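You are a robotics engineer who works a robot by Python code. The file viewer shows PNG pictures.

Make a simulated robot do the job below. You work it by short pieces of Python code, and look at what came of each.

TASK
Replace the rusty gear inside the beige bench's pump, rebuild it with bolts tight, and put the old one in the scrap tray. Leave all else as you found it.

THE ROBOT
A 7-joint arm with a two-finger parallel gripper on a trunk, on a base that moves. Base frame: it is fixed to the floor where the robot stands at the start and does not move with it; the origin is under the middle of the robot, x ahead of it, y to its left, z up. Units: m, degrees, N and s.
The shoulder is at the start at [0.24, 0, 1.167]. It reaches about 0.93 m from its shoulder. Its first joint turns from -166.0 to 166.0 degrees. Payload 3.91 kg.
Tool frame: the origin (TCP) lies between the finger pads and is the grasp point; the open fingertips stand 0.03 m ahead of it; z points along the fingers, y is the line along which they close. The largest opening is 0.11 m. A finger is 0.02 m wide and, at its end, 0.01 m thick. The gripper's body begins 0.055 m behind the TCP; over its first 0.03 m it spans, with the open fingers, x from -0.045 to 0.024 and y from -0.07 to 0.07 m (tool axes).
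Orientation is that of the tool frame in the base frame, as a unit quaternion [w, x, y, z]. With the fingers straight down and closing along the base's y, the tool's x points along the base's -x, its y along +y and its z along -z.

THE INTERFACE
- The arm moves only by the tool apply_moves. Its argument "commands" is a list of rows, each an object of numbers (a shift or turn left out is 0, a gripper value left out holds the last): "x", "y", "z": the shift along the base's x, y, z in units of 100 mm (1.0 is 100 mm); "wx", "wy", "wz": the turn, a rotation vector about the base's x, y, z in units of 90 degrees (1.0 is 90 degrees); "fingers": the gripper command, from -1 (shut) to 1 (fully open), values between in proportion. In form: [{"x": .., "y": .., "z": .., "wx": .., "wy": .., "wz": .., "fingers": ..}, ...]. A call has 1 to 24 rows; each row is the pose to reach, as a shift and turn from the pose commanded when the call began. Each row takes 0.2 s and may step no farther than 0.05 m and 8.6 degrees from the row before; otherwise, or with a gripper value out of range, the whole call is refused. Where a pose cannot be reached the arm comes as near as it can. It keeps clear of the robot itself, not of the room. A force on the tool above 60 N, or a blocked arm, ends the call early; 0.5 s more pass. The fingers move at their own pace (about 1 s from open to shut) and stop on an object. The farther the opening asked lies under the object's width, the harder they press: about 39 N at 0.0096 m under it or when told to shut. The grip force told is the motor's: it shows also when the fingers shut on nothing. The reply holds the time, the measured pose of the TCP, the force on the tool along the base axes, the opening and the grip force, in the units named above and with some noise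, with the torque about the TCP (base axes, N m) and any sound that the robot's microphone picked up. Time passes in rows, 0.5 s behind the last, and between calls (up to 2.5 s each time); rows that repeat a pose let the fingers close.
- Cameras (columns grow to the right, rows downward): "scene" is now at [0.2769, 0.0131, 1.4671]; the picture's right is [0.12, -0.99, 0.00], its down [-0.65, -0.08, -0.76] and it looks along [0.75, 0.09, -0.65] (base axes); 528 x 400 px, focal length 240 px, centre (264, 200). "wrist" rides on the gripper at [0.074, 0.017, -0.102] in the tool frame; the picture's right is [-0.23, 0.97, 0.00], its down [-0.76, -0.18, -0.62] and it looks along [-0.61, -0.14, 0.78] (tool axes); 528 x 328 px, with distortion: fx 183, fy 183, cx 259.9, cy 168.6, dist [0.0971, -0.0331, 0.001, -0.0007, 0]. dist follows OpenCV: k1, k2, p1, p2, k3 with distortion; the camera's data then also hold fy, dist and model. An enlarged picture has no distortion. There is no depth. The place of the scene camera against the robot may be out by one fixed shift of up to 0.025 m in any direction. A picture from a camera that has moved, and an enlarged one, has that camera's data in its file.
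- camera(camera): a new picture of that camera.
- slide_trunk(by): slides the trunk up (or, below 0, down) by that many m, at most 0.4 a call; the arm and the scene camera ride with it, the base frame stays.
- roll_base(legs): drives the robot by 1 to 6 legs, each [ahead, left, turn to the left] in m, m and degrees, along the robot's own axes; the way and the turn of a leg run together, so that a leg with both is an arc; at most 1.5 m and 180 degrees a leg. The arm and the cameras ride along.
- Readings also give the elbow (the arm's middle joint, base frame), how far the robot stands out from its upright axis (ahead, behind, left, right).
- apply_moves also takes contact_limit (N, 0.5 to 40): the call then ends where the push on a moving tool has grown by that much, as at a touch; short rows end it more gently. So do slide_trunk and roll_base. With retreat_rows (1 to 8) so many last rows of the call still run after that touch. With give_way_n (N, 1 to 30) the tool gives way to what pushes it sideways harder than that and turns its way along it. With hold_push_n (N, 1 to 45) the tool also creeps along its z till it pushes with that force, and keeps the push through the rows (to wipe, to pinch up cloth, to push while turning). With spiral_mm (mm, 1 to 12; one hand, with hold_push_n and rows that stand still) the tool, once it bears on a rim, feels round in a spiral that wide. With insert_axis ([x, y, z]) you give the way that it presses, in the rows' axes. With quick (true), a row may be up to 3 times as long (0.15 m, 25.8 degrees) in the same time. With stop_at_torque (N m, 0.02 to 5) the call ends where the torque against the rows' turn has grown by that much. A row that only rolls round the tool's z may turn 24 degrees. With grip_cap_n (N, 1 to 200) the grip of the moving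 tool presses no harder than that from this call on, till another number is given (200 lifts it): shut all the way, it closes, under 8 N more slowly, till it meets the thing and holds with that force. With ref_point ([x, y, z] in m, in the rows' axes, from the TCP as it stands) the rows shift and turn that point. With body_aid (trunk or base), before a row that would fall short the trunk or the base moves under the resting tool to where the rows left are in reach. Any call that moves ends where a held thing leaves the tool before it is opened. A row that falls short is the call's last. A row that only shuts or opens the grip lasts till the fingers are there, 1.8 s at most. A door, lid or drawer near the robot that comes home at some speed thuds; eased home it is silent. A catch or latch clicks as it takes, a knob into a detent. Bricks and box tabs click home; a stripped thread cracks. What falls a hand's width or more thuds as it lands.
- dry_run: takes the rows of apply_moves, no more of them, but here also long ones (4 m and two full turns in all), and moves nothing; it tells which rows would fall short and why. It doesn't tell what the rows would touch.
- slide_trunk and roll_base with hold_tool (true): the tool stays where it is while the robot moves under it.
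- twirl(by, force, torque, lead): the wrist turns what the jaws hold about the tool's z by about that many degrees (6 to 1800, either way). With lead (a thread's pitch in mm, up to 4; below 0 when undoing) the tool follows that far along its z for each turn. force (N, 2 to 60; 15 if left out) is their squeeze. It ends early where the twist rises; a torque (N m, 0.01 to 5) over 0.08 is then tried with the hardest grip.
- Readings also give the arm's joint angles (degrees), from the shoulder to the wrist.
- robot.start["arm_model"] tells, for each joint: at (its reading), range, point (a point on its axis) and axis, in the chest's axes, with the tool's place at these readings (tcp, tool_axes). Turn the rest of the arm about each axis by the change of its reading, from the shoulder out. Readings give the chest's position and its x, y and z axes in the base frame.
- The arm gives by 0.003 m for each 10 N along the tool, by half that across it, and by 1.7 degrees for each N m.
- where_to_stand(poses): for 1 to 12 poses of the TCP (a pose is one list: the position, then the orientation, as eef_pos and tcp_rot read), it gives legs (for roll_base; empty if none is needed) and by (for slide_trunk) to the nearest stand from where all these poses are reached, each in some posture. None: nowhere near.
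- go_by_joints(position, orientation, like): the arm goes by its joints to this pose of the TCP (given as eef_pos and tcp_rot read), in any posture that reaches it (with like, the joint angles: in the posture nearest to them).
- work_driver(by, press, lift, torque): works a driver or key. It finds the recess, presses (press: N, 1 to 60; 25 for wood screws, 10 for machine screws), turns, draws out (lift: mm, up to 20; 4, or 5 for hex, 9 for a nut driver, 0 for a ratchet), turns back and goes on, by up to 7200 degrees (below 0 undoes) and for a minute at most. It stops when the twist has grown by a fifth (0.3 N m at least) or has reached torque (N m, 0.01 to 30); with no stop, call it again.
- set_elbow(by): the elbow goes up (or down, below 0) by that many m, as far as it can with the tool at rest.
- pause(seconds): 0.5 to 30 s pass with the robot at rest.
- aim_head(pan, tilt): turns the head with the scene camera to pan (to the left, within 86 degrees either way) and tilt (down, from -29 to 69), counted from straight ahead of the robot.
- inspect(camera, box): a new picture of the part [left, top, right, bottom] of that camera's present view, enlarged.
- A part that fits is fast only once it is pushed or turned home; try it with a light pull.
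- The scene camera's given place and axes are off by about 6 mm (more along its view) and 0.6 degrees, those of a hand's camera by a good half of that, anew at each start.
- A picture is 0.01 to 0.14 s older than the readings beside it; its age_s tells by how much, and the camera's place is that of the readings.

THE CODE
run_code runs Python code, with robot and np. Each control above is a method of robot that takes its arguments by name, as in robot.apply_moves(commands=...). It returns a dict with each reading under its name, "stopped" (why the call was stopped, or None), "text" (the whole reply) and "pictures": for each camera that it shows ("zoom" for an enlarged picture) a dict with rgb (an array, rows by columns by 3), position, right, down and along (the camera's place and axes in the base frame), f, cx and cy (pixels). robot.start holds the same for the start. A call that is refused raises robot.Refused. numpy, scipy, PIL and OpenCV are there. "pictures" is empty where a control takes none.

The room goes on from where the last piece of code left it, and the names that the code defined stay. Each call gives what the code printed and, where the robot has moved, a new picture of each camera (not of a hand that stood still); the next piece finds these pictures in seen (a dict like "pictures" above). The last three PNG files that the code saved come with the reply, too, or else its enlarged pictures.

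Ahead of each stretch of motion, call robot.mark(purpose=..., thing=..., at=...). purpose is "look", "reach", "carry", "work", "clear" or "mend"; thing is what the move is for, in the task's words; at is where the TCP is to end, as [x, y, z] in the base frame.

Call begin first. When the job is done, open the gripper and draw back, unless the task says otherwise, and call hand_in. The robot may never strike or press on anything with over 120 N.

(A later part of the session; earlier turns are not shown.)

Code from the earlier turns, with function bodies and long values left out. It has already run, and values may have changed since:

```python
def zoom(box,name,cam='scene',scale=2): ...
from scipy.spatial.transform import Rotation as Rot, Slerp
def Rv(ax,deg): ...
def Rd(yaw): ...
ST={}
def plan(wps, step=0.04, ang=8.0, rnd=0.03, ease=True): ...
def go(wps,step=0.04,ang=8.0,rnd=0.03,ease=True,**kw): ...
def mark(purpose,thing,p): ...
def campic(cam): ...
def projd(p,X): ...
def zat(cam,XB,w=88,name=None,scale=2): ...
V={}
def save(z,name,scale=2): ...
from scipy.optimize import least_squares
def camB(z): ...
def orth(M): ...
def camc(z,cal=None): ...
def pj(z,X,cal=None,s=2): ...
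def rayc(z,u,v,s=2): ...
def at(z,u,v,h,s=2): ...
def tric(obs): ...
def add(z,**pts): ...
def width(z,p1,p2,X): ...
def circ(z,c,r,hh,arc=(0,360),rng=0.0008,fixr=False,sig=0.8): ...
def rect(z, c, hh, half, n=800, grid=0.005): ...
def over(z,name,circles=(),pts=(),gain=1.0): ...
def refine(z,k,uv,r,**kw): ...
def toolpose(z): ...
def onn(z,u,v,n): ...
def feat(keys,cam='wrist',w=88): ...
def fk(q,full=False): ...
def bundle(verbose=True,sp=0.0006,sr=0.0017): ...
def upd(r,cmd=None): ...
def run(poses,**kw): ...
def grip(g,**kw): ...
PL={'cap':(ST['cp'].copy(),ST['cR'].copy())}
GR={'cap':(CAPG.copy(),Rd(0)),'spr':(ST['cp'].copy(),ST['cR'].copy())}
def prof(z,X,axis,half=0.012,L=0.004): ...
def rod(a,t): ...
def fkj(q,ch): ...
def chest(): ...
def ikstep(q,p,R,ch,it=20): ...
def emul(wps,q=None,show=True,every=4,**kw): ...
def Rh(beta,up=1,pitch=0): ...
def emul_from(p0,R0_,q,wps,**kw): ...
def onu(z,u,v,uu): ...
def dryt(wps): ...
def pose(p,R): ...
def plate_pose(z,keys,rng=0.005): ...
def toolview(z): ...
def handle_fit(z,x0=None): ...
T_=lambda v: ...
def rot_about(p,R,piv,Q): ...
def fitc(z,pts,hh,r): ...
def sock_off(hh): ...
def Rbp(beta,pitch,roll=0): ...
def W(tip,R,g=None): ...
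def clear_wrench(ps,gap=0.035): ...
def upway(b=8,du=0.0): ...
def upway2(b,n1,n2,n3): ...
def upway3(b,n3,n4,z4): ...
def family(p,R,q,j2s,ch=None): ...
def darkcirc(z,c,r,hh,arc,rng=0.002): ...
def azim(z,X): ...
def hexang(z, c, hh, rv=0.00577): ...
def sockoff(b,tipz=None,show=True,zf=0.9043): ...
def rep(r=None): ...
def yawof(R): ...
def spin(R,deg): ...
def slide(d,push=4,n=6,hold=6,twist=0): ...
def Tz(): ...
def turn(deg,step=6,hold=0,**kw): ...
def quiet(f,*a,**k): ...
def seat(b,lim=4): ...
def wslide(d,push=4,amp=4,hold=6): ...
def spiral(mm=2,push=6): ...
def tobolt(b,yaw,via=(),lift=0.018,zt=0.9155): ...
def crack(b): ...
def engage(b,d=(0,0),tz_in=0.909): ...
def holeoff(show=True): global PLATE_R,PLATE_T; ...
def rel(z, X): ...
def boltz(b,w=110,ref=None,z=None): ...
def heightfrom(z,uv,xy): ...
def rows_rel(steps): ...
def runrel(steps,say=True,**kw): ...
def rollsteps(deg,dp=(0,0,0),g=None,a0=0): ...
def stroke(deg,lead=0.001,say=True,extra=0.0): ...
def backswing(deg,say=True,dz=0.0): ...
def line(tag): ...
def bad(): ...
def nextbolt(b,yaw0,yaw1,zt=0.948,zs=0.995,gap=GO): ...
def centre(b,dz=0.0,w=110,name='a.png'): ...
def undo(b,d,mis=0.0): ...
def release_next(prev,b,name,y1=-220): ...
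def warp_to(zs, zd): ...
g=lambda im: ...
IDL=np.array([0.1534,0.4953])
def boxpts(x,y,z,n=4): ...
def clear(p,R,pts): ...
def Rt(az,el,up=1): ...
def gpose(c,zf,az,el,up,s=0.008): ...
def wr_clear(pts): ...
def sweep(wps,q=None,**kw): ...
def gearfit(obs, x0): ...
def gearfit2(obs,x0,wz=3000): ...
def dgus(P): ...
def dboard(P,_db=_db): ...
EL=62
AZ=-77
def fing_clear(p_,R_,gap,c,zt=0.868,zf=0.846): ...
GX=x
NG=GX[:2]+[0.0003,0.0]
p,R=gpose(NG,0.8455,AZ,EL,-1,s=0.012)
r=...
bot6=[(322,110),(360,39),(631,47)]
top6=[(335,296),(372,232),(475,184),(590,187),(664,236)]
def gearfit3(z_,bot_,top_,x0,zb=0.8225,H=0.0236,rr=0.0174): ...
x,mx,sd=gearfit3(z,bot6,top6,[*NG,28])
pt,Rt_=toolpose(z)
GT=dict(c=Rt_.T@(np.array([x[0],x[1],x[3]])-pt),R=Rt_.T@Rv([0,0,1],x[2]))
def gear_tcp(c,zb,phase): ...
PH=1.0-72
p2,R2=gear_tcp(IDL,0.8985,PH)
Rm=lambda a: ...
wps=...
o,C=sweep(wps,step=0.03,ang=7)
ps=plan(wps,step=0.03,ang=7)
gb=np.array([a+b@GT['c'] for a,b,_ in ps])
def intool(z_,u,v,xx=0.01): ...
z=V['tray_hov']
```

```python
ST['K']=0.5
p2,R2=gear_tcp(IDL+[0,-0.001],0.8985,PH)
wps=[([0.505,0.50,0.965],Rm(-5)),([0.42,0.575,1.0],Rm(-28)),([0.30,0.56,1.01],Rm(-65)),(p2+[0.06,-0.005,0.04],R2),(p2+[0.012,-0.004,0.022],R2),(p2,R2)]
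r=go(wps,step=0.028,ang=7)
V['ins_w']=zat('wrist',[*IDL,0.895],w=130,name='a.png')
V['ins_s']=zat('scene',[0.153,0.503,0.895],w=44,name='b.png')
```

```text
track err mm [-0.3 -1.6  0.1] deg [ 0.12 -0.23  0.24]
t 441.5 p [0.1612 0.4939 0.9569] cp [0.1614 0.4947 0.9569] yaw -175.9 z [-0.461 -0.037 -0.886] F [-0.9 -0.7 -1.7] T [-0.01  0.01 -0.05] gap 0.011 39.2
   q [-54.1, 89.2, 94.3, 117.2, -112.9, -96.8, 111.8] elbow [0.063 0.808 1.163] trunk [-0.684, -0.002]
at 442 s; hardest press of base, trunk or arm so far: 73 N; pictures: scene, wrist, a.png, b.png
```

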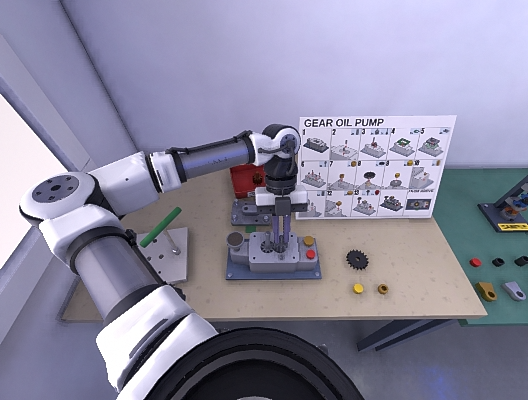

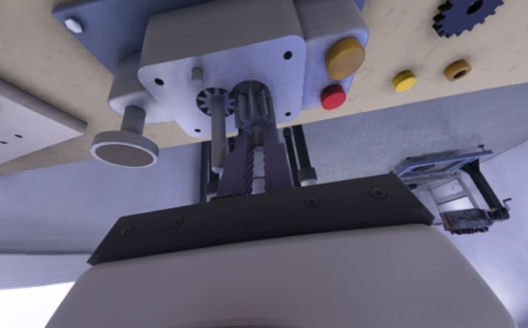

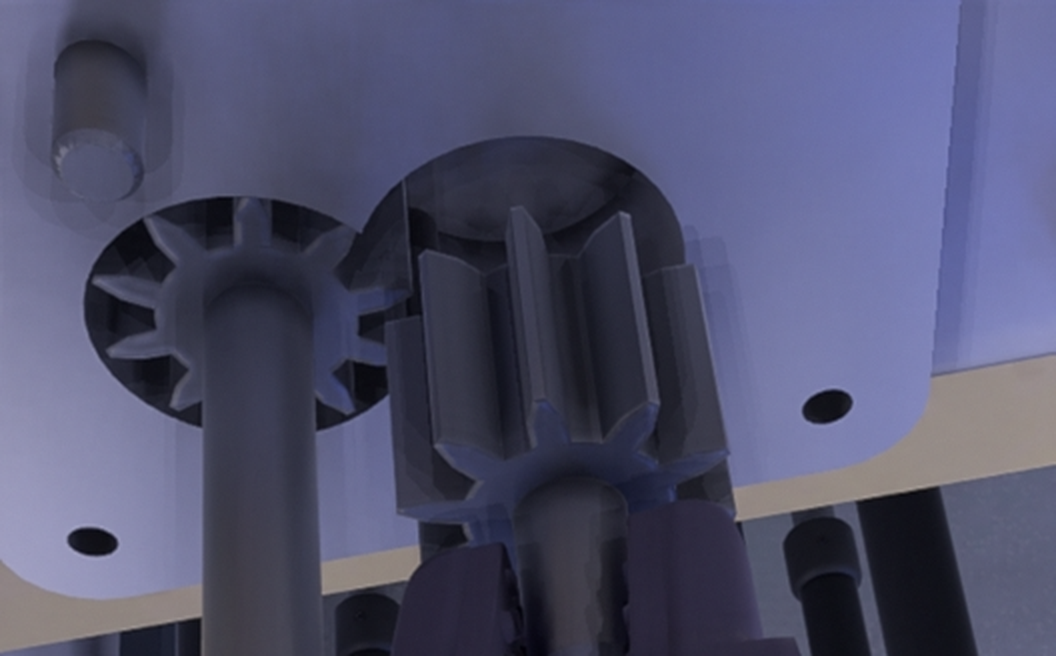

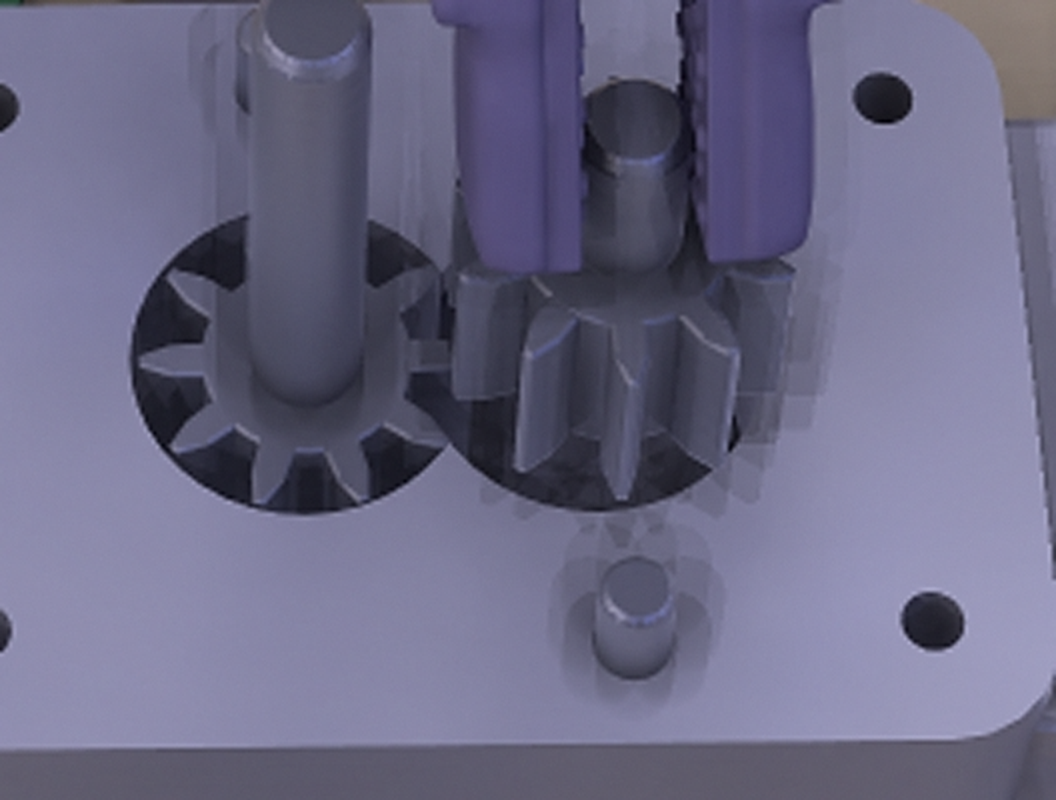

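```python
def pocket_shift(z_,arcs):
    out=[]
    for c,arc in arcs:
        c2,r2,q=circ(z_,c,0.018,0.8905,arc=arc,rng=0.002); 
        c3,r3,q3=circ(z_,c2[:2],0.018,0.8905,arc=arc,rng=0.0006,fixr=True); print('   pocket',c2.round(4),round(r2,5),'fixed r',c3.round(4),round(q3*1e3,3)); out.append(c3[:2]-np.array(c))
    return np.r_[np.mean(out,0),0]
DRV=IDL+0.0303*np.array([-np.sin(np.radians(0.8)),np.cos(np.radians(0.8))])
def gear6(obs,x0):
    def model(x,tp):
        a=np.radians(36*np.arange(10)); T=np.stack([x[6]*np.cos(a),x[6]*np.sin(a),np.full(10,x[7]*tp)],1)
        Rg=Rot.from_rotvec(np.radians([x[4],x[5],0])).as_matrix()@Rv([0,0,1],x[3]); return x[:3]+T@Rg.T
    def res(x):
        out=[]
        for z_,sh,pts,tp in obs:
            uv=pj(z_,model(x,tp)+sh)
            for q_ in pts:
                d=uv-q_; out+=list(d[np.linalg.norm(d,axis=1).argmin()])
        return np.r_[out,(x[6]-0.0174)*3000,(x[7]-0.0238)*3000]
    s=least_squares(res,x0,x_scale=[1e-3]*3+[1]*3+[1e-3]*2); return s.x,np.abs(s.fun).max(),s.fun.std()
zw,zs=V['ins_w'],V['ins_s']
sw=pocket_shift(zw,[(IDL,(-60,50)),(DRV,(-20,160))]); ss=pocket_shift(zs,[(IDL,(130,215)),(DRV,(50,220))]); print(sw,ss)
wb=[(386,322),(422,254),(517,206),(625,212),(694,265)]; wt=[(398,513),(438,446),(540,400),(654,403),(727,454)]
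sb=[(453,396),(520,470),(622,499),(722,467),(782,391)]; st=[(461,279),(527,355),(632,385),(736,349),(794,270)]
x,mx,sd=gear6([(zw,sw,wb,0),(zw,sw,wt,1),(zs,ss,sb,0),(zs,ss,st,1)],[*IDL,0.8985,1,0,0,0.0174,0.0238]); print(x.round(5),mx,sd,'offset mm',((x[:2]-IDL)*1e3).round(2))
print('by hand pose',ST['p']+ST['R']@GT['c'])
```

```text
pocket [0.1545 0.4944 0.8905] 0.01779 fixed r [0.1542 0.4944 0.8905] 0.022
   pocket [0.154  0.5244 0.8905] 0.01781 fixed r [0.1539 0.5241 0.8905] 0.026
   pocket [0.1542 0.4963 0.8905] 0.01808 fixed r [0.1542 0.4963 0.8905] 0.022
   pocket [0.1539 0.5268 0.8905] 0.01815 fixed r [0.1538 0.5269 0.8905] 0.042
[ 0.0009 -0.0012  0.    ] [0.0008 0.0012 0.    ]
[ 0.1512  0.4933  0.8968  1.4041 -0.4409  0.0711  0.0175  0.0244] 7.377094305993296 2.0892669268150046 offset mm [-2.23 -1.99]
by hand pose [0.1533 0.4928 0.8986]
at 442 s; hardest press of base, trunk or arm so far: 73 N; pictures: none, as the robot has not moved
```

```python
ST['K']=0.0
pm=ST['p'].copy(); pc=ST['cp'].copy()
r=go([(pc+[0.0021,0.0018,-0.004],None)],step=0.004)
print('moved',((ST['p']-pm)*1e3).round(2))
V['ins_w2']=zw=zat('wrist',[*IDL,0.895],w=130,name='a.png')
V['ins_s2']=zs=zat('scene',[0.153,0.503,0.895],w=44,name='b.png')
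```

```text
track err mm [-0.4  0.3  0.1] deg [ 0.07 -0.07  0.14]
t 442.3 p [0.1631 0.4968 0.953 ] cp [0.1635 0.4965 0.9529] yaw -175.8 z [-0.462 -0.037 -0.886] F [-0.2  0.  -1.6] T [-0.01  0.01  0.01] gap 0.011 38.9
   q [-54.2, 88.8, 94.7, 116.7, -112.3, -96.9, 112.4] elbow [0.065 0.804 1.16 ] trunk [-0.684, -0.002]
moved [ 1.86  2.9  -3.96]
at 442 s; hardest press of base, trunk or arm so far: 73 N; pictures: scene, wrist, a.png, b.png
```

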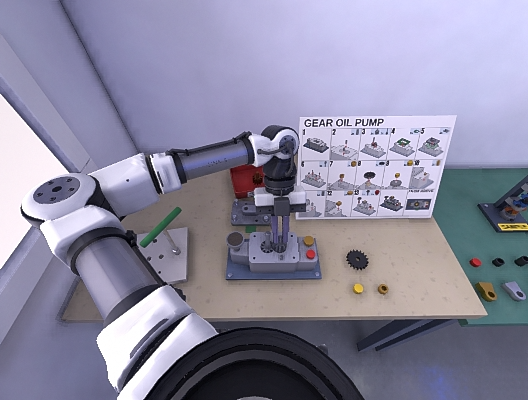

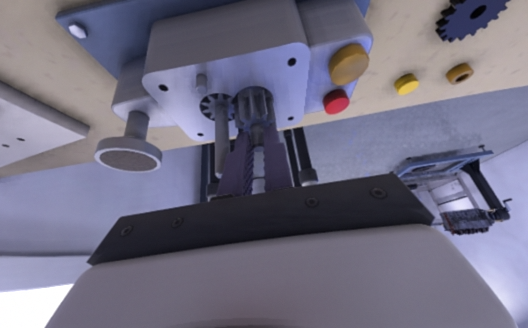

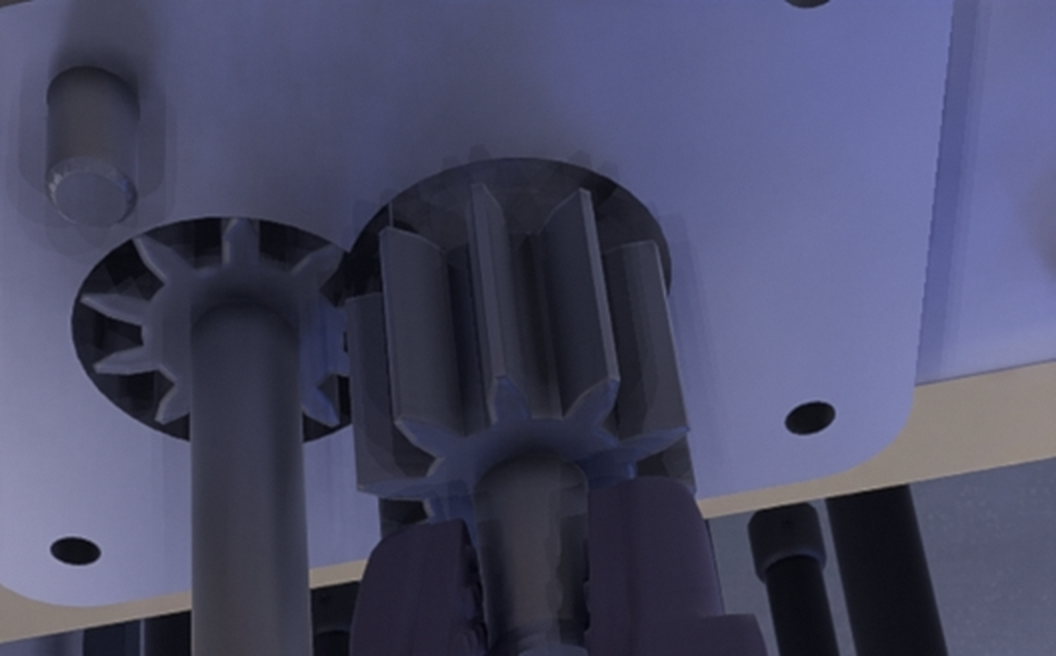

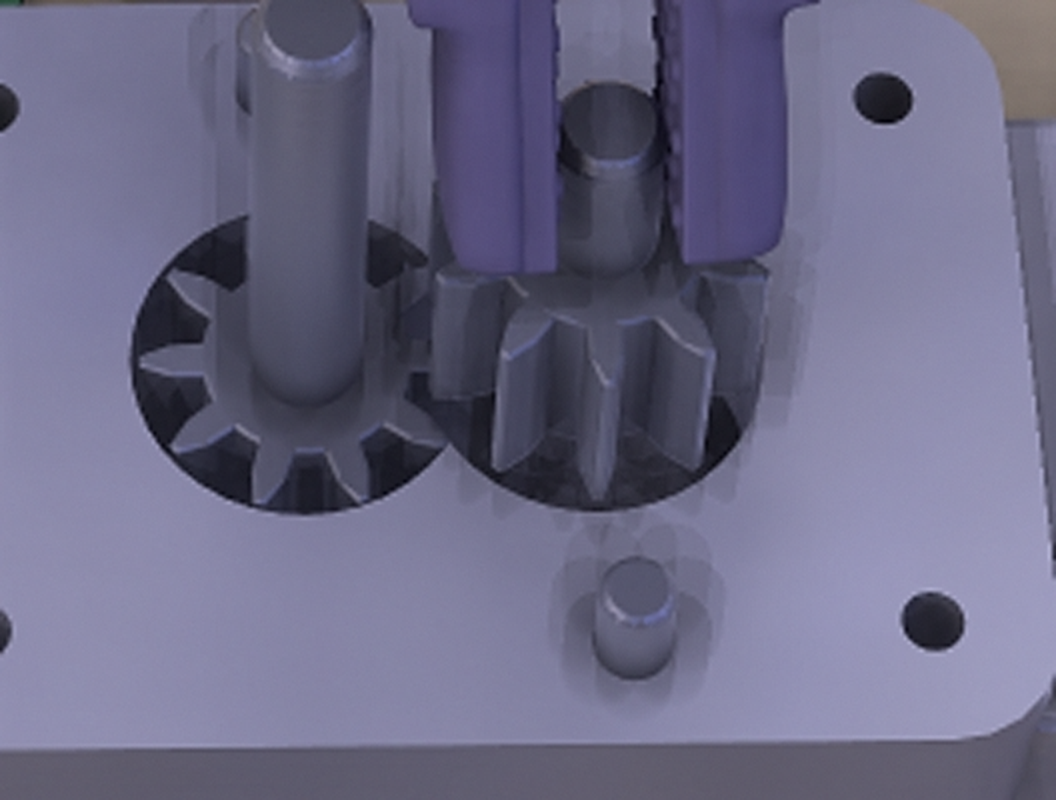

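```python
sw=pocket_shift(zw,[(IDL,(-60,50)),(DRV,(-20,160))]); ss=pocket_shift(zs,[(IDL,(130,215)),(DRV,(50,220))]); print(sw,ss)
wb=[(347,298),(383,229),(478,183),(585,189),(654,241)]; wt=[(359,489),(398,421),(500,376),(614,379),(687,430)]
sb=[(432,397),(497,471),(598,499),(698,466),(757,392)]; st=[(438,279),(504,356),(607,385),(711,349),(768,271)]
x,mx,sd=gear6([(zw,sw,wb,0),(zw,sw,wt,1),(zs,ss,sb,0),(zs,ss,st,1)],[*IDL,0.893,1,0,0,0.0174,0.0238]); print(x.round(5),mx,sd,'offset mm',((x[:2]-IDL)*1e3).round(2))
```

```text
pocket [0.1522 0.496  0.8905] 0.01794 fixed r [0.1521 0.496  0.8905] 0.015
   pocket [0.1517 0.5262 0.8905] 0.01797 fixed r [0.1517 0.5262 0.8905] 0.021
   pocket [0.1543 0.4963 0.8905] 0.01807 fixed r [0.1542 0.4963 0.8905] 0.023
   pocket [0.154  0.5268 0.8905] 0.01815 fixed r [0.1538 0.5269 0.8905] 0.043
[-0.0013  0.0007  0.    ] [0.0008 0.0012 0.    ]
[ 0.1533  0.4953  0.8927  1.157  -0.4875  0.1261  0.0176  0.0246] 5.680438295151703 1.7253447248130855 offset mm [-0.05  0.04]
at 442 s; hardest press of base, trunk or arm so far: 73 N; pictures: none, as the robot has not moved
```

```python
mark('work','new gear',ST['cp']+[0,0,-0.027])
pc=ST['cp'].copy(); z0=ST['p'][2]
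r=go([(pc+[0,0,-0.031],None)],step=0.003,contact_limit=5)
print('went down',(z0-ST['p'][2])*1e3)
V['ins_w3']=zw=zat('wrist',[*IDL,0.895],w=130,name='a.png')
V['ins_s3']=zs=zat('scene',[0.153,0.503,0.895],w=44,name='b.png')
```

```text
t 445.3 p [0.1637 0.4972 0.9267] cp [0.1635 0.4965 0.9267] yaw -175.9 z [-0.461 -0.036 -0.886] F [ 0.4 -0.1 -1.5] T [ 0.03 -0.03 -0.02] gap 0.011 39.3
   q [-54.0, 87.3, 97.6, 116.2, -109.6, -95.2, 113.3] elbow [0.065 0.81  1.146] trunk [-0.683, -0.001]
   >> stopped in row 12: the force on the tool changed by as much as was asked; the commanded pose now lies on the row's line, as far along as the tool got
went down 26.277756129369443
at 445 s; hardest press of base, trunk or arm so far: 73 N; pictures: scene, wrist, a.png, b.png
```

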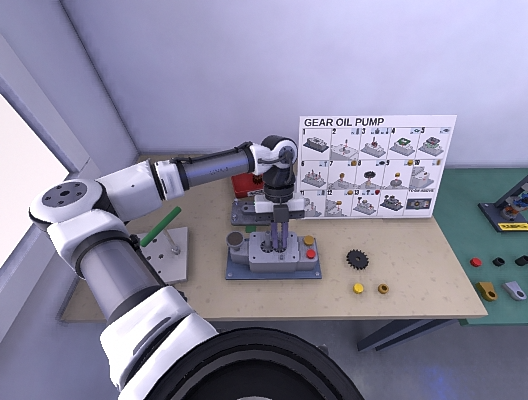

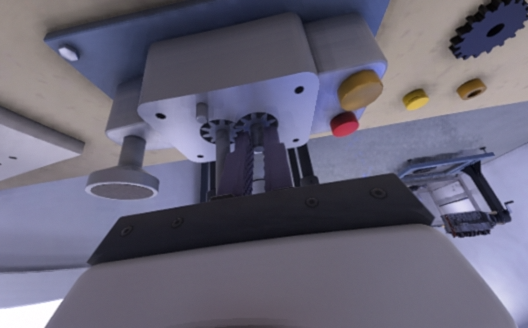

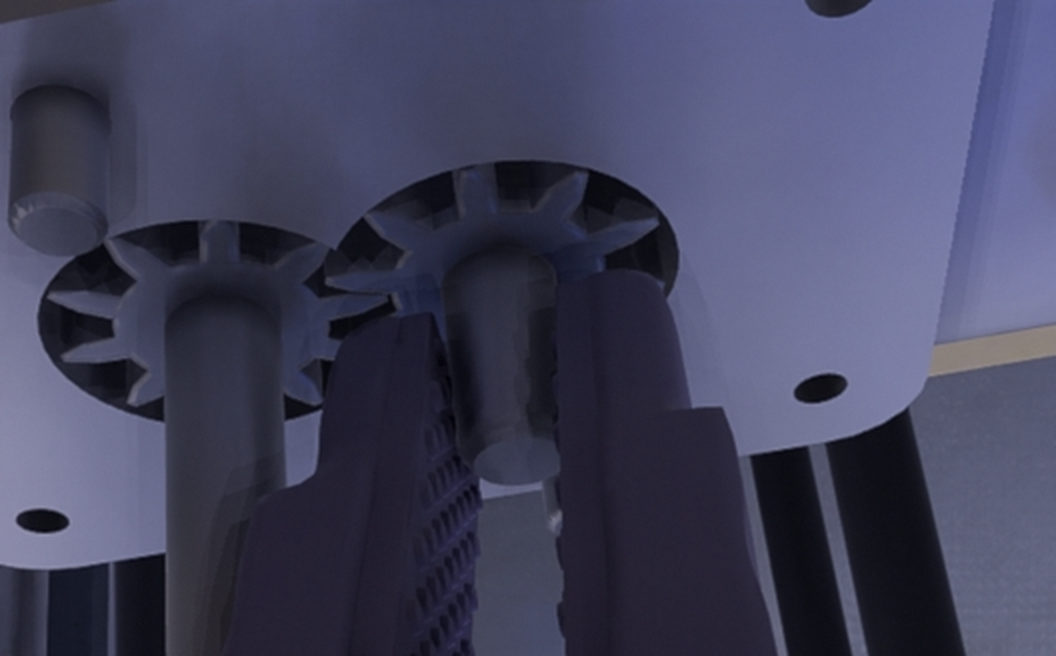

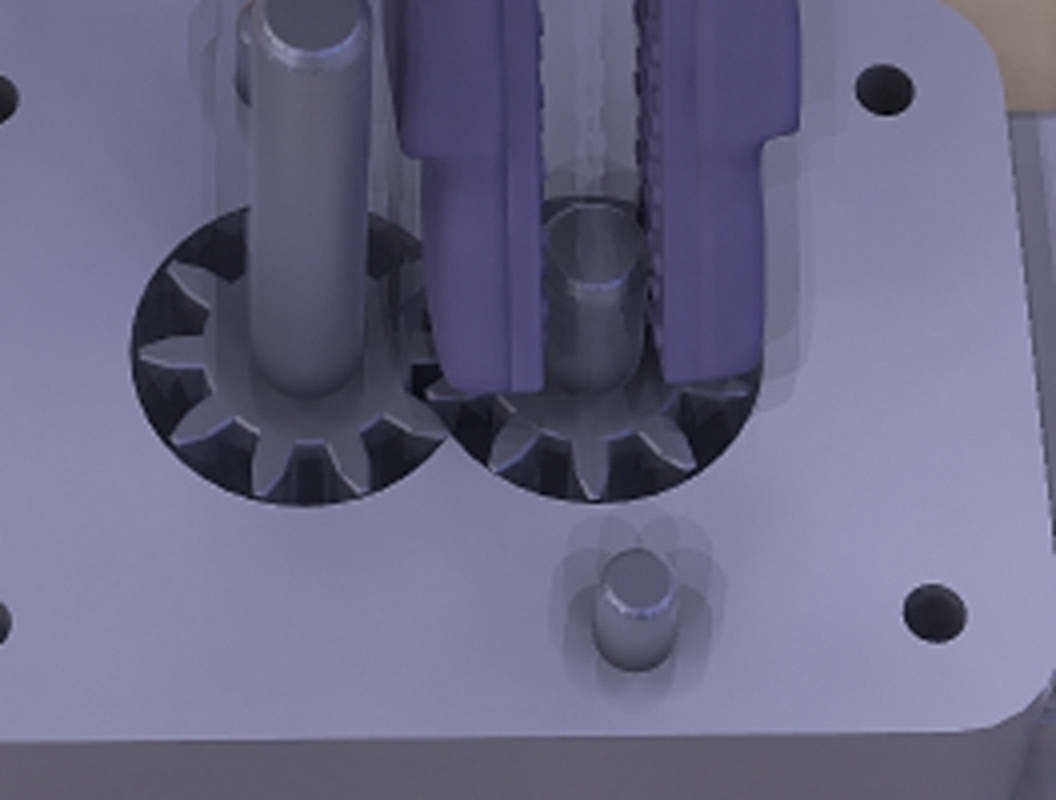

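```python
pc=ST['cp'].copy(); z0=ST['p'][2]
r=run([(pc+[0,0,-0.002],ST['cR'],None),(pc+[0,0,-0.004],ST['cR'],None)])
print('went down',(z0-ST['p'][2])*1e3)
V['ins_s4']=zs=zat('scene',[0.153,0.503,0.895],w=44,name='b.png')
```

```text
track err mm [0.1 0.9 2.7] deg [0.04 0.2  0.09]
t 446.0 p [0.1636 0.4974 0.9254] cp [0.1635 0.4965 0.9227] yaw -175.9 z [-0.466 -0.037 -0.884] F [ 0.4 -0.4  5. ] T [0.08 0.09 0.04] gap 0.011 38.8
   q [-53.9, 87.1, 97.7, 115.9, -109.6, -95.3, 113.4] elbow [0.064 0.806 1.146] trunk [-0.683, -0.001]
went down 1.286670485501018
at 446 s; hardest press of base, trunk or arm so far: 73 N; pictures: scene, wrist, b.png
```

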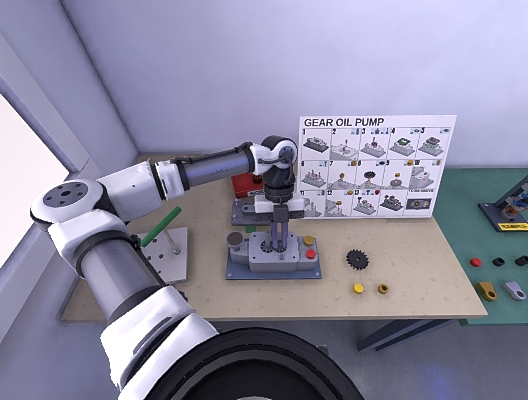

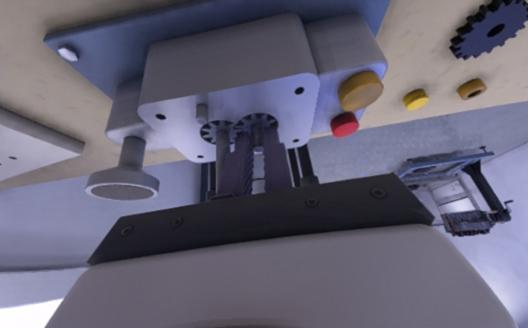

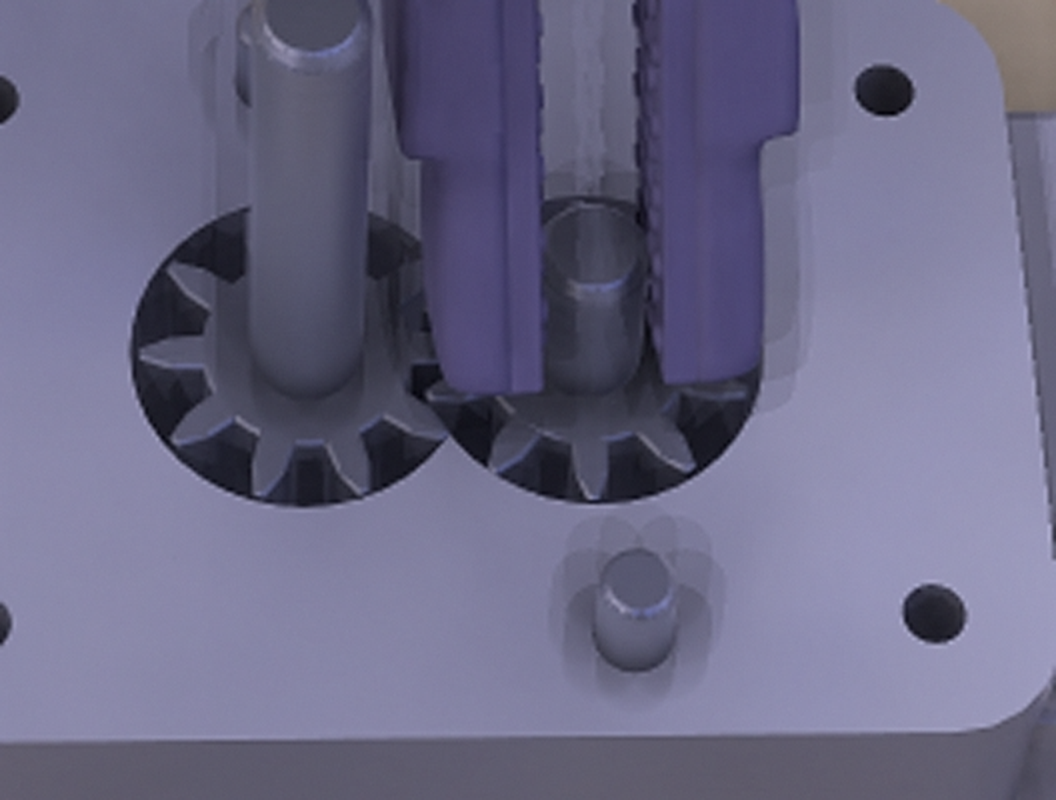

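```python
mark('clear','new gear',ST['p']+[0.025,0,0.05])
pc=ST['cp'].copy()
r=run([(pc+[0,0,0.0028],ST['cR'],None),(pc+[0,0,0.0028],ST['cR'],0.0158)])
ST['K']=0.5
pc=ST['cp'].copy(); Rc=ST['cR'].copy(); cv=PL['cov'][0]
mark('reach','pump cover',[cv[0],cv[1],0.867])
Rcv=Rd(-88.5); sl=Slerp([0,1],Rot.from_matrix([Rc,Rcv]))
wps=[(pc-Rc[:,2]*0.06,Rc,None),([0.25,0.545,1.0],sl(0.55).as_matrix(),0.042),([0.304,0.5755,0.965],Rcv),([0.304,0.5755,0.897],Rcv)]
o,C=sweep(wps,step=0.03,ang=8,rnd=0.02)
r=go(wps,step=0.03,ang=8,rnd=0.02)
V['cov_hov2']=zat('wrist',[0.305,0.585,0.84],w=220,name='a.png')
V['newin']=zat('scene',[0.153,0.505,0.89],w=44,name='b.png')
```

```text
track err mm [ 0.1 -0.6  0.9] deg [0.05 0.15 0.1 ]
t 447.5 p [0.1636 0.4959 0.9263] cp [0.1635 0.4965 0.9255] yaw -175.9 z [-0.465 -0.037 -0.884] F [ 0.7  0.5 -0.1] T [0.03 0.01 0.02] gap 0.0158 0.1
   q [-53.8, 87.2, 97.5, 116.0, -109.7, -95.4, 113.2] elbow [0.066 0.808 1.148] trunk [-0.683, -0.001]
rows 17 {'hb': 0.068, 'fb': 0.131, 'wall': 0.243, 'low': 0.952} wrench 0.105 err 0.0000 q [-56.  97. 106. 107. -92. -73.  39.] j2max 102.0
   track err mm [-2.1 -0.1  0.8] deg [-0.04 -0.05 -0.1 ]
t 451.4 p [0.3019 0.5754 0.8978] cp [0.3029 0.5754 0.8974] yaw -88.6 z [ 0.001 -0.001 -1.   ] F [-0.1 -0.2  0.1] T [-0.02  0.    0.01] gap 0.0421 0.0
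   q [-56.1, 97.4, 105.3, 106.7, -92.9, -73.2, 39.3] elbow [0.051 0.813 1.203] trunk [-0.683, -0.001]
at 451 s; hardest press of base, trunk or arm so far: 73 N; pictures: scene, wrist, a.png, b.png
```

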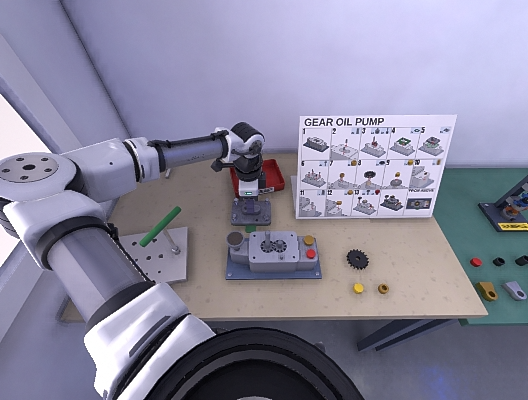

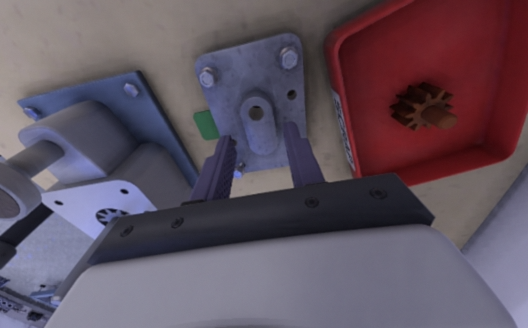

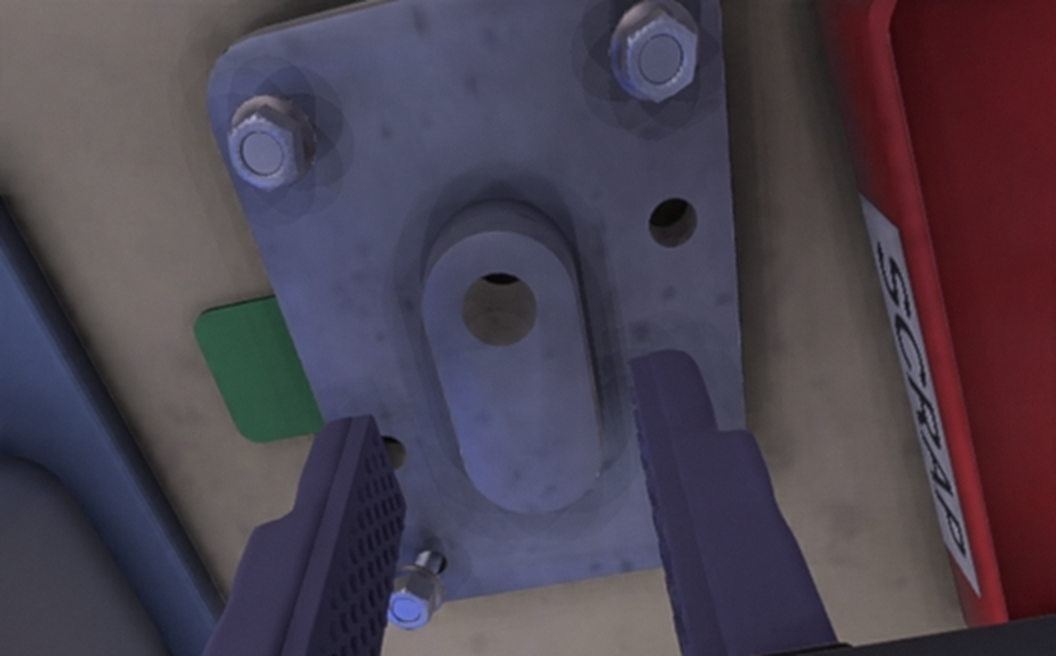

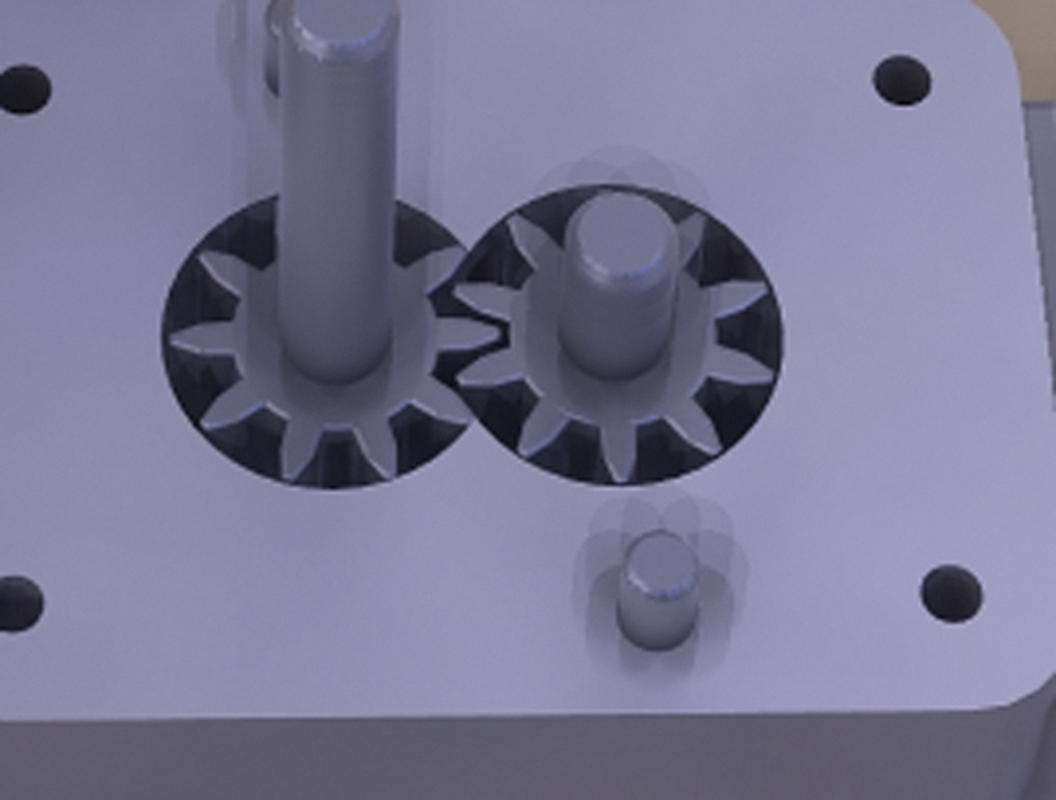

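```python
r=robot.set_elbow(by=-0.085); upd(r); rep()
z=V['cov_hov3']=zat('wrist',[0.305,0.585,0.84],w=170,name='a.png')
def cover_in_tool(z_,dzt,c0,say=True):
    # dzt: the cover's top below the TCP; returns the shaft bore and the back dowel hole in tool axes
    pt,Rt_=toolpose(z_); zt=pt[2]-dzt; out=[]
    for off,hh,r0 in (((-0.0002,0.0151),zt+0.0186,0.0065),((0.0328,0.0185),zt,0.0045)):
        c=np.array(c0)+off; c2,r2,q=circ(z_,c,r0,hh,rng=0.003); c2,r2,q=circ(z_,c2[:2],r2,hh,rng=0.0008); out.append(Rt_.T@(c2-pt))
        if say: print('   ',c2.round(4),'r',round(r2,5),round(q*1e3,3),'tool',(out[-1]*1e3).round(2))
    return out
for k in ('cov_hov','cov_set'):
    print(k); ref=cover_in_tool(V[k],0.9358-0.9034,toolpose(V[k])[0][:2])
print('now'); now=cover_in_tool(z,toolpose(z)[0][2]-0.8345,[0.3035,0.5755])
```

```text
t 452.2 p [0.3017 0.5752 0.8975] cp [0.3017 0.5752 0.8975] yaw -88.6 z [ 0.001 -0.001 -1.   ] F [-0.4  0.1 -1.1] T [ 0.04 -0.   -0.01] gap 0.0421 0.1
   q [-57.4, 91.5, 100.7, 106.7, -88.4, -79.3, 39.2] elbow [0.043 0.822 1.173] trunk [-0.683, -0.001]
cov_hov
    [0.3044 0.59   0.8742] r 0.00652 0.024 tool [16.44  0.67 13.84]
    [0.337  0.5919 0.8556] r 0.00434 0.016 tool [17.48 33.26 32.41]
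cov_set
    [0.3053 0.5931 0.8522] r 0.00651 0.019 tool [16.39  0.66 13.87]
    [0.3378 0.5951 0.8336] r 0.00433 0.016 tool [17.48 33.26 32.4 ]
now
    [0.3031 0.5922 0.8531] r 0.00648 0.013 tool [16.41  1.81 44.87]
    [0.3356 0.5946 0.8345] r 0.00433 0.002 tool [18.01 34.39 63.45]
at 452 s; hardest press of base, trunk or arm so far: 73 N; pictures: scene, wrist, a.png
```

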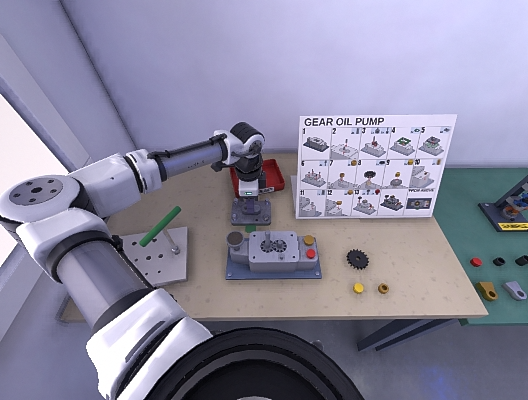

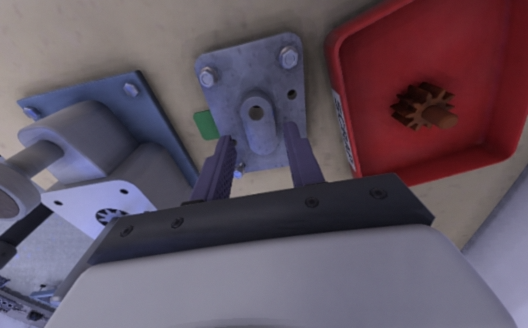

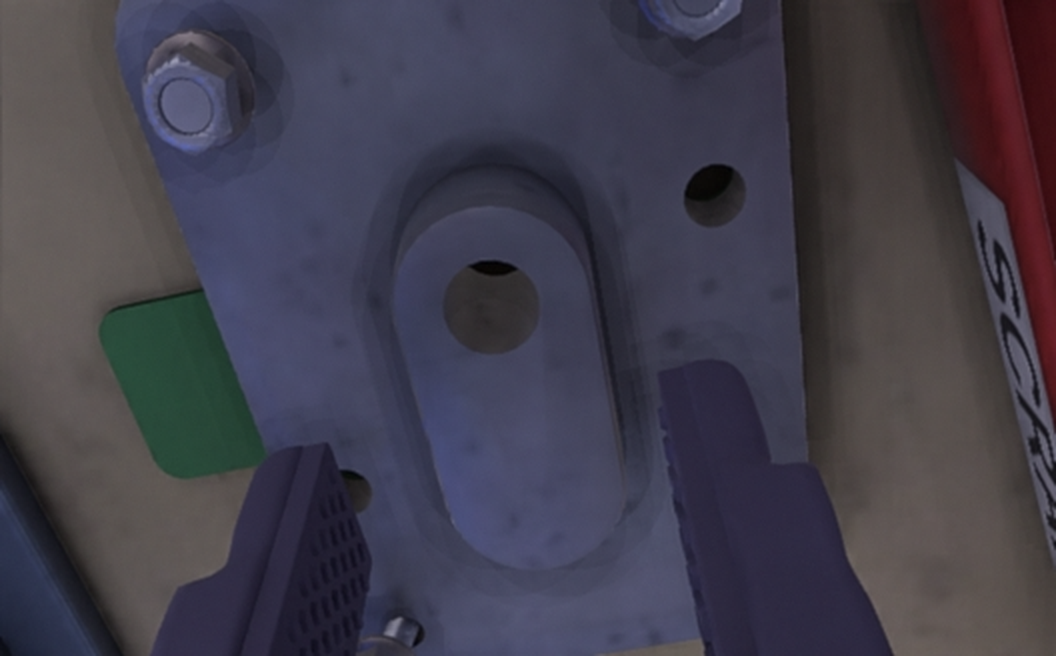

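```python
print(ST['r']['text'][-400:])
ST['K']=0.4
pc=ST['cp'].copy()
r=go([(pc+[0.0011,0,-0.031],None,0.038)],step=0.012)
r=grip(0.0)
V['cov_on2']=z=zat('wrist',[0.305,0.585,0.84],w=170,name='a.png')
now=cover_in_tool(z,toolpose(z)[0][2]-0.8345,[0.3035,0.5755])
mark('carry','pump cover',[0.1533,0.5103,0.936])
r=go([(ST['cp']+[0,0,0.03],None)],step=0.008)
V['cov_up4']=z=zat('wrist',[0.305,0.585,0.87],w=220,name='b.png')
now=cover_in_tool(z,0.0324,toolpose(z)[0][:2])
z=zat('scene',[0.3,0.57,0.86],w=66,name='c.png')
```

```text
-79.3, 39.2]
elbow: [1.3602, 0.1121, 1.1728]
trunk travel left (down, up): [-0.683, -0.001]
robot x, y, heading: [0.8687, 0.3344, -56.6]
stands out: [0.777, 0.34, 0.356, 0.34]
chest position: [0.9442, 0.2211, 1.1676]
chest axes: [[0.5544, -0.8323, 0.0002], [0.8323, 0.5544, 0.0001], [-0.0002, 0.0001, 1.0]]
head pan, tilt: [0.0, 50.0]
hardest press of base, trunk or arm so far: 73 N
stops so far: 1
   track err mm [1.6 0.4 1.2] deg [-0.1  -0.02 -0.04]
t 453.9 p [0.3045 0.5755 0.8677] cp [0.3035 0.5753 0.867 ] yaw -88.7 z [ 0.001 -0.003 -1.   ] F [-0.2 -0.1  0.2] T [ 0.01 -0.01  0.01] gap 0.0382 0.1
   q [-56.8, 88.9, 103.1, 105.3, -85.4, -77.6, 39.4] elbow [0.049 0.823 1.153] trunk [-0.682, 0.001]
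   track err mm [0.9 0.3 0.7] deg [-0.06 -0.01 -0.01]
t 454.7 p [0.3044 0.5756 0.8676] cp [0.3039 0.5754 0.8673] yaw -88.6 z [ 0.001 -0.003 -1.   ] F [0.4 1.1 0.5] T [-0.04 -0.03  0.02] gap 0.0266 38.8
   q [-56.8, 88.8, 103.1, 105.3, -85.4, -77.6, 39.4] elbow [0.049 0.823 1.153] trunk [-0.682, 0.001]
   >> mean force: [-0.37, 0.37, -0.12]
    [0.3041 0.5917 0.8531] r 0.00644 0.02 tool [16.78  0.84 14.15]
    [0.3364 0.5937 0.8345] r 0.00432 0.013 tool [18.11 33.13 32.77]
   track err mm [ 1.3  1.1 -0.3] deg [0.02 0.04 0.02]
t 456.0 p [0.3051 0.5766 0.8969] cp [0.3044 0.5759 0.8971] yaw -88.6 z [ 0.    -0.002 -1.   ] F [ 0.6  0.1 -4.9] T [-0.03  0.02 -0.01] gap 0.0266 39.2
   q [-57.4, 91.8, 100.5, 106.3, -88.7, -79.4, 39.6] elbow [0.049 0.819 1.169] trunk [-0.682, 0.001]
    [0.3047 0.5939 0.8833] r 0.00641 0.019 tool [16.97  0.91 13.75]
    [0.3369 0.596  0.8647] r 0.00428 0.015 tool [18.3  33.11 32.3 ]
at 456 s; hardest press of base, trunk or arm so far: 73 N; pictures: scene, wrist, a.png, b.png, c.png
```

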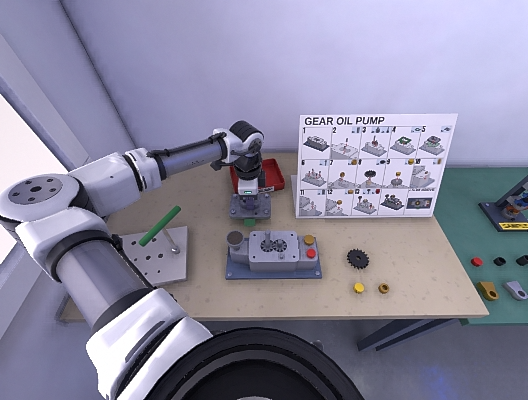

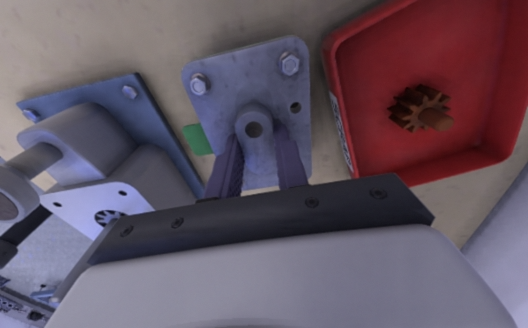

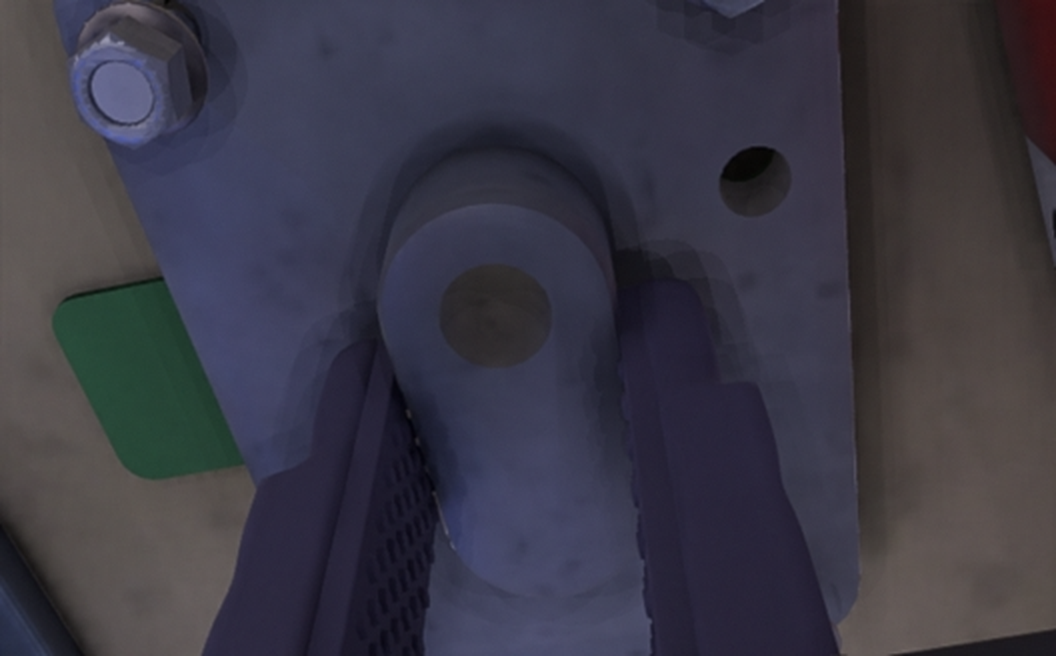

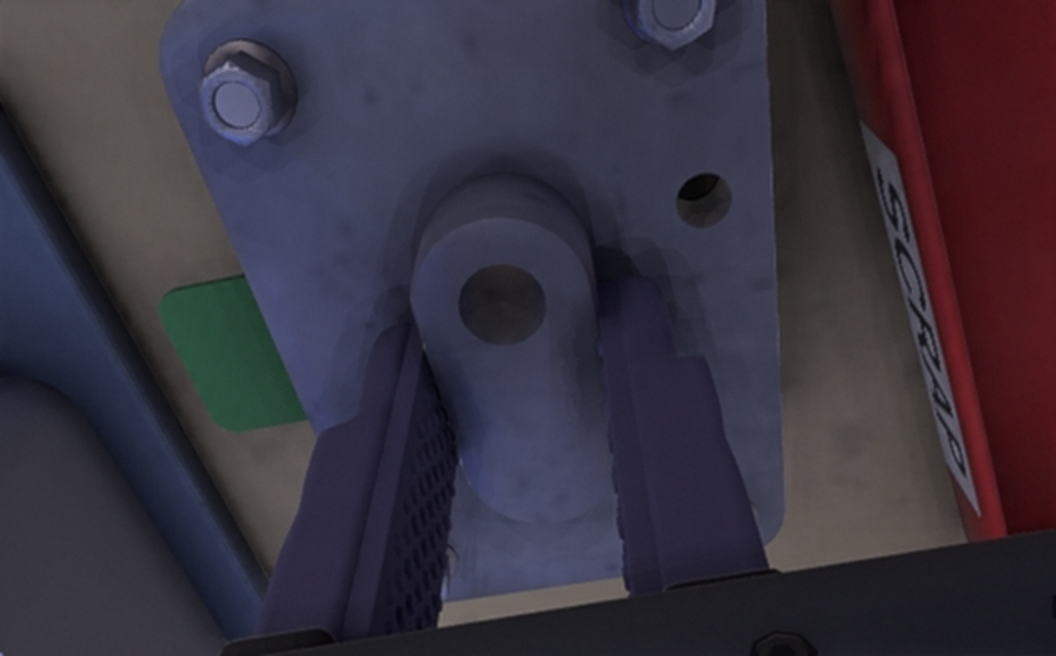

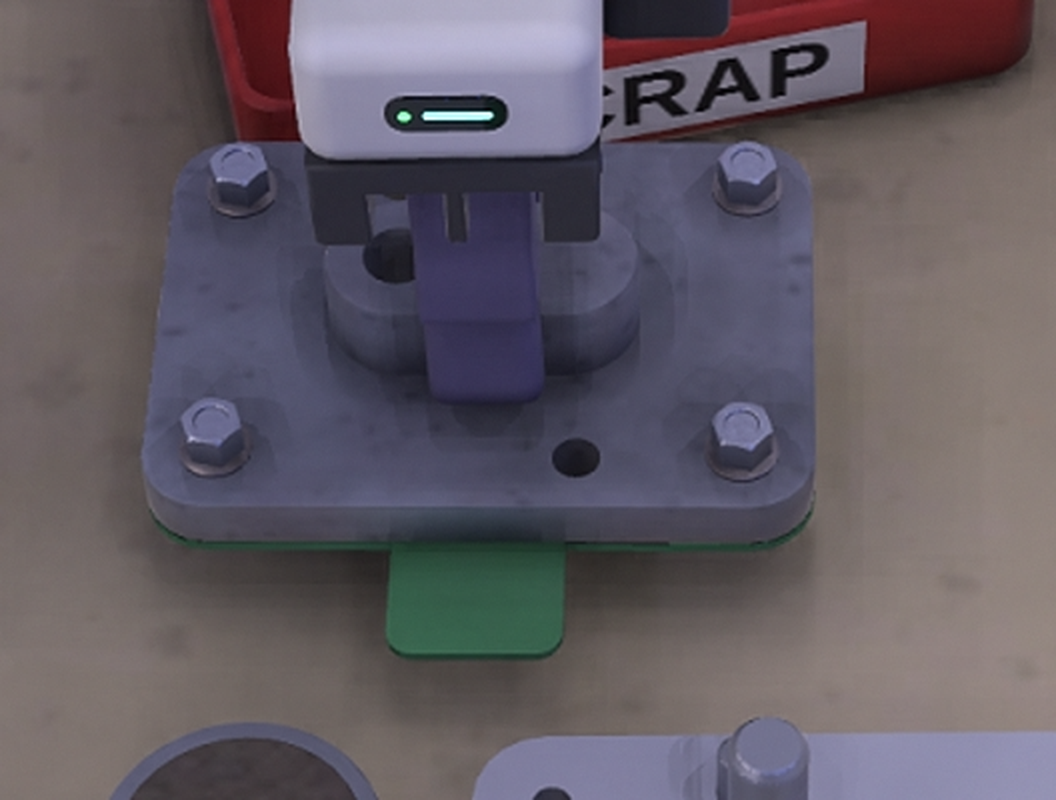

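```python
ST['K']=0.5
R1=Rd(-88.5)
wps=[([0.303,0.575,0.99],R1),([0.24,0.545,1.035],R1),([0.1530,0.5103,1.035],R1),([0.1530,0.5103,1.011],R1)]
r=go(wps,step=0.025,rnd=0.015)
V['cov_h5']=zoom([0,0,528,328],'a.png','wrist'); V['cov_h5']['cam']='wrist'
V['cov_h5b']=z=zat('wrist',[0.153,0.585,0.91],w=150,name='b.png')
V['cov_h5s']=z=zat('scene',[0.14,0.51,0.93],w=88,name='c.png')
```

```text
track err mm [-0.9  2.1 -0.9] deg [-0.08 -0.05 -0.11]
t 459.1 p [0.1521 0.5124 1.0101] cp [0.1526 0.5113 1.0105] yaw -88.6 z [ 0.001 -0.001 -1.   ] F [ 0.6 -0.5 -5.1] T [-0.02 -0.01  0.  ] gap 0.0266 38.4
   q [-65.0, 101.5, 86.0, 136.2, -100.8, -84.4, 17.4] elbow [0.005 0.843 1.244] trunk [-0.682, 0.001]
at 459 s; hardest press of base, trunk or arm so far: 73 N; pictures: scene, wrist, a.png, b.png, c.png
```

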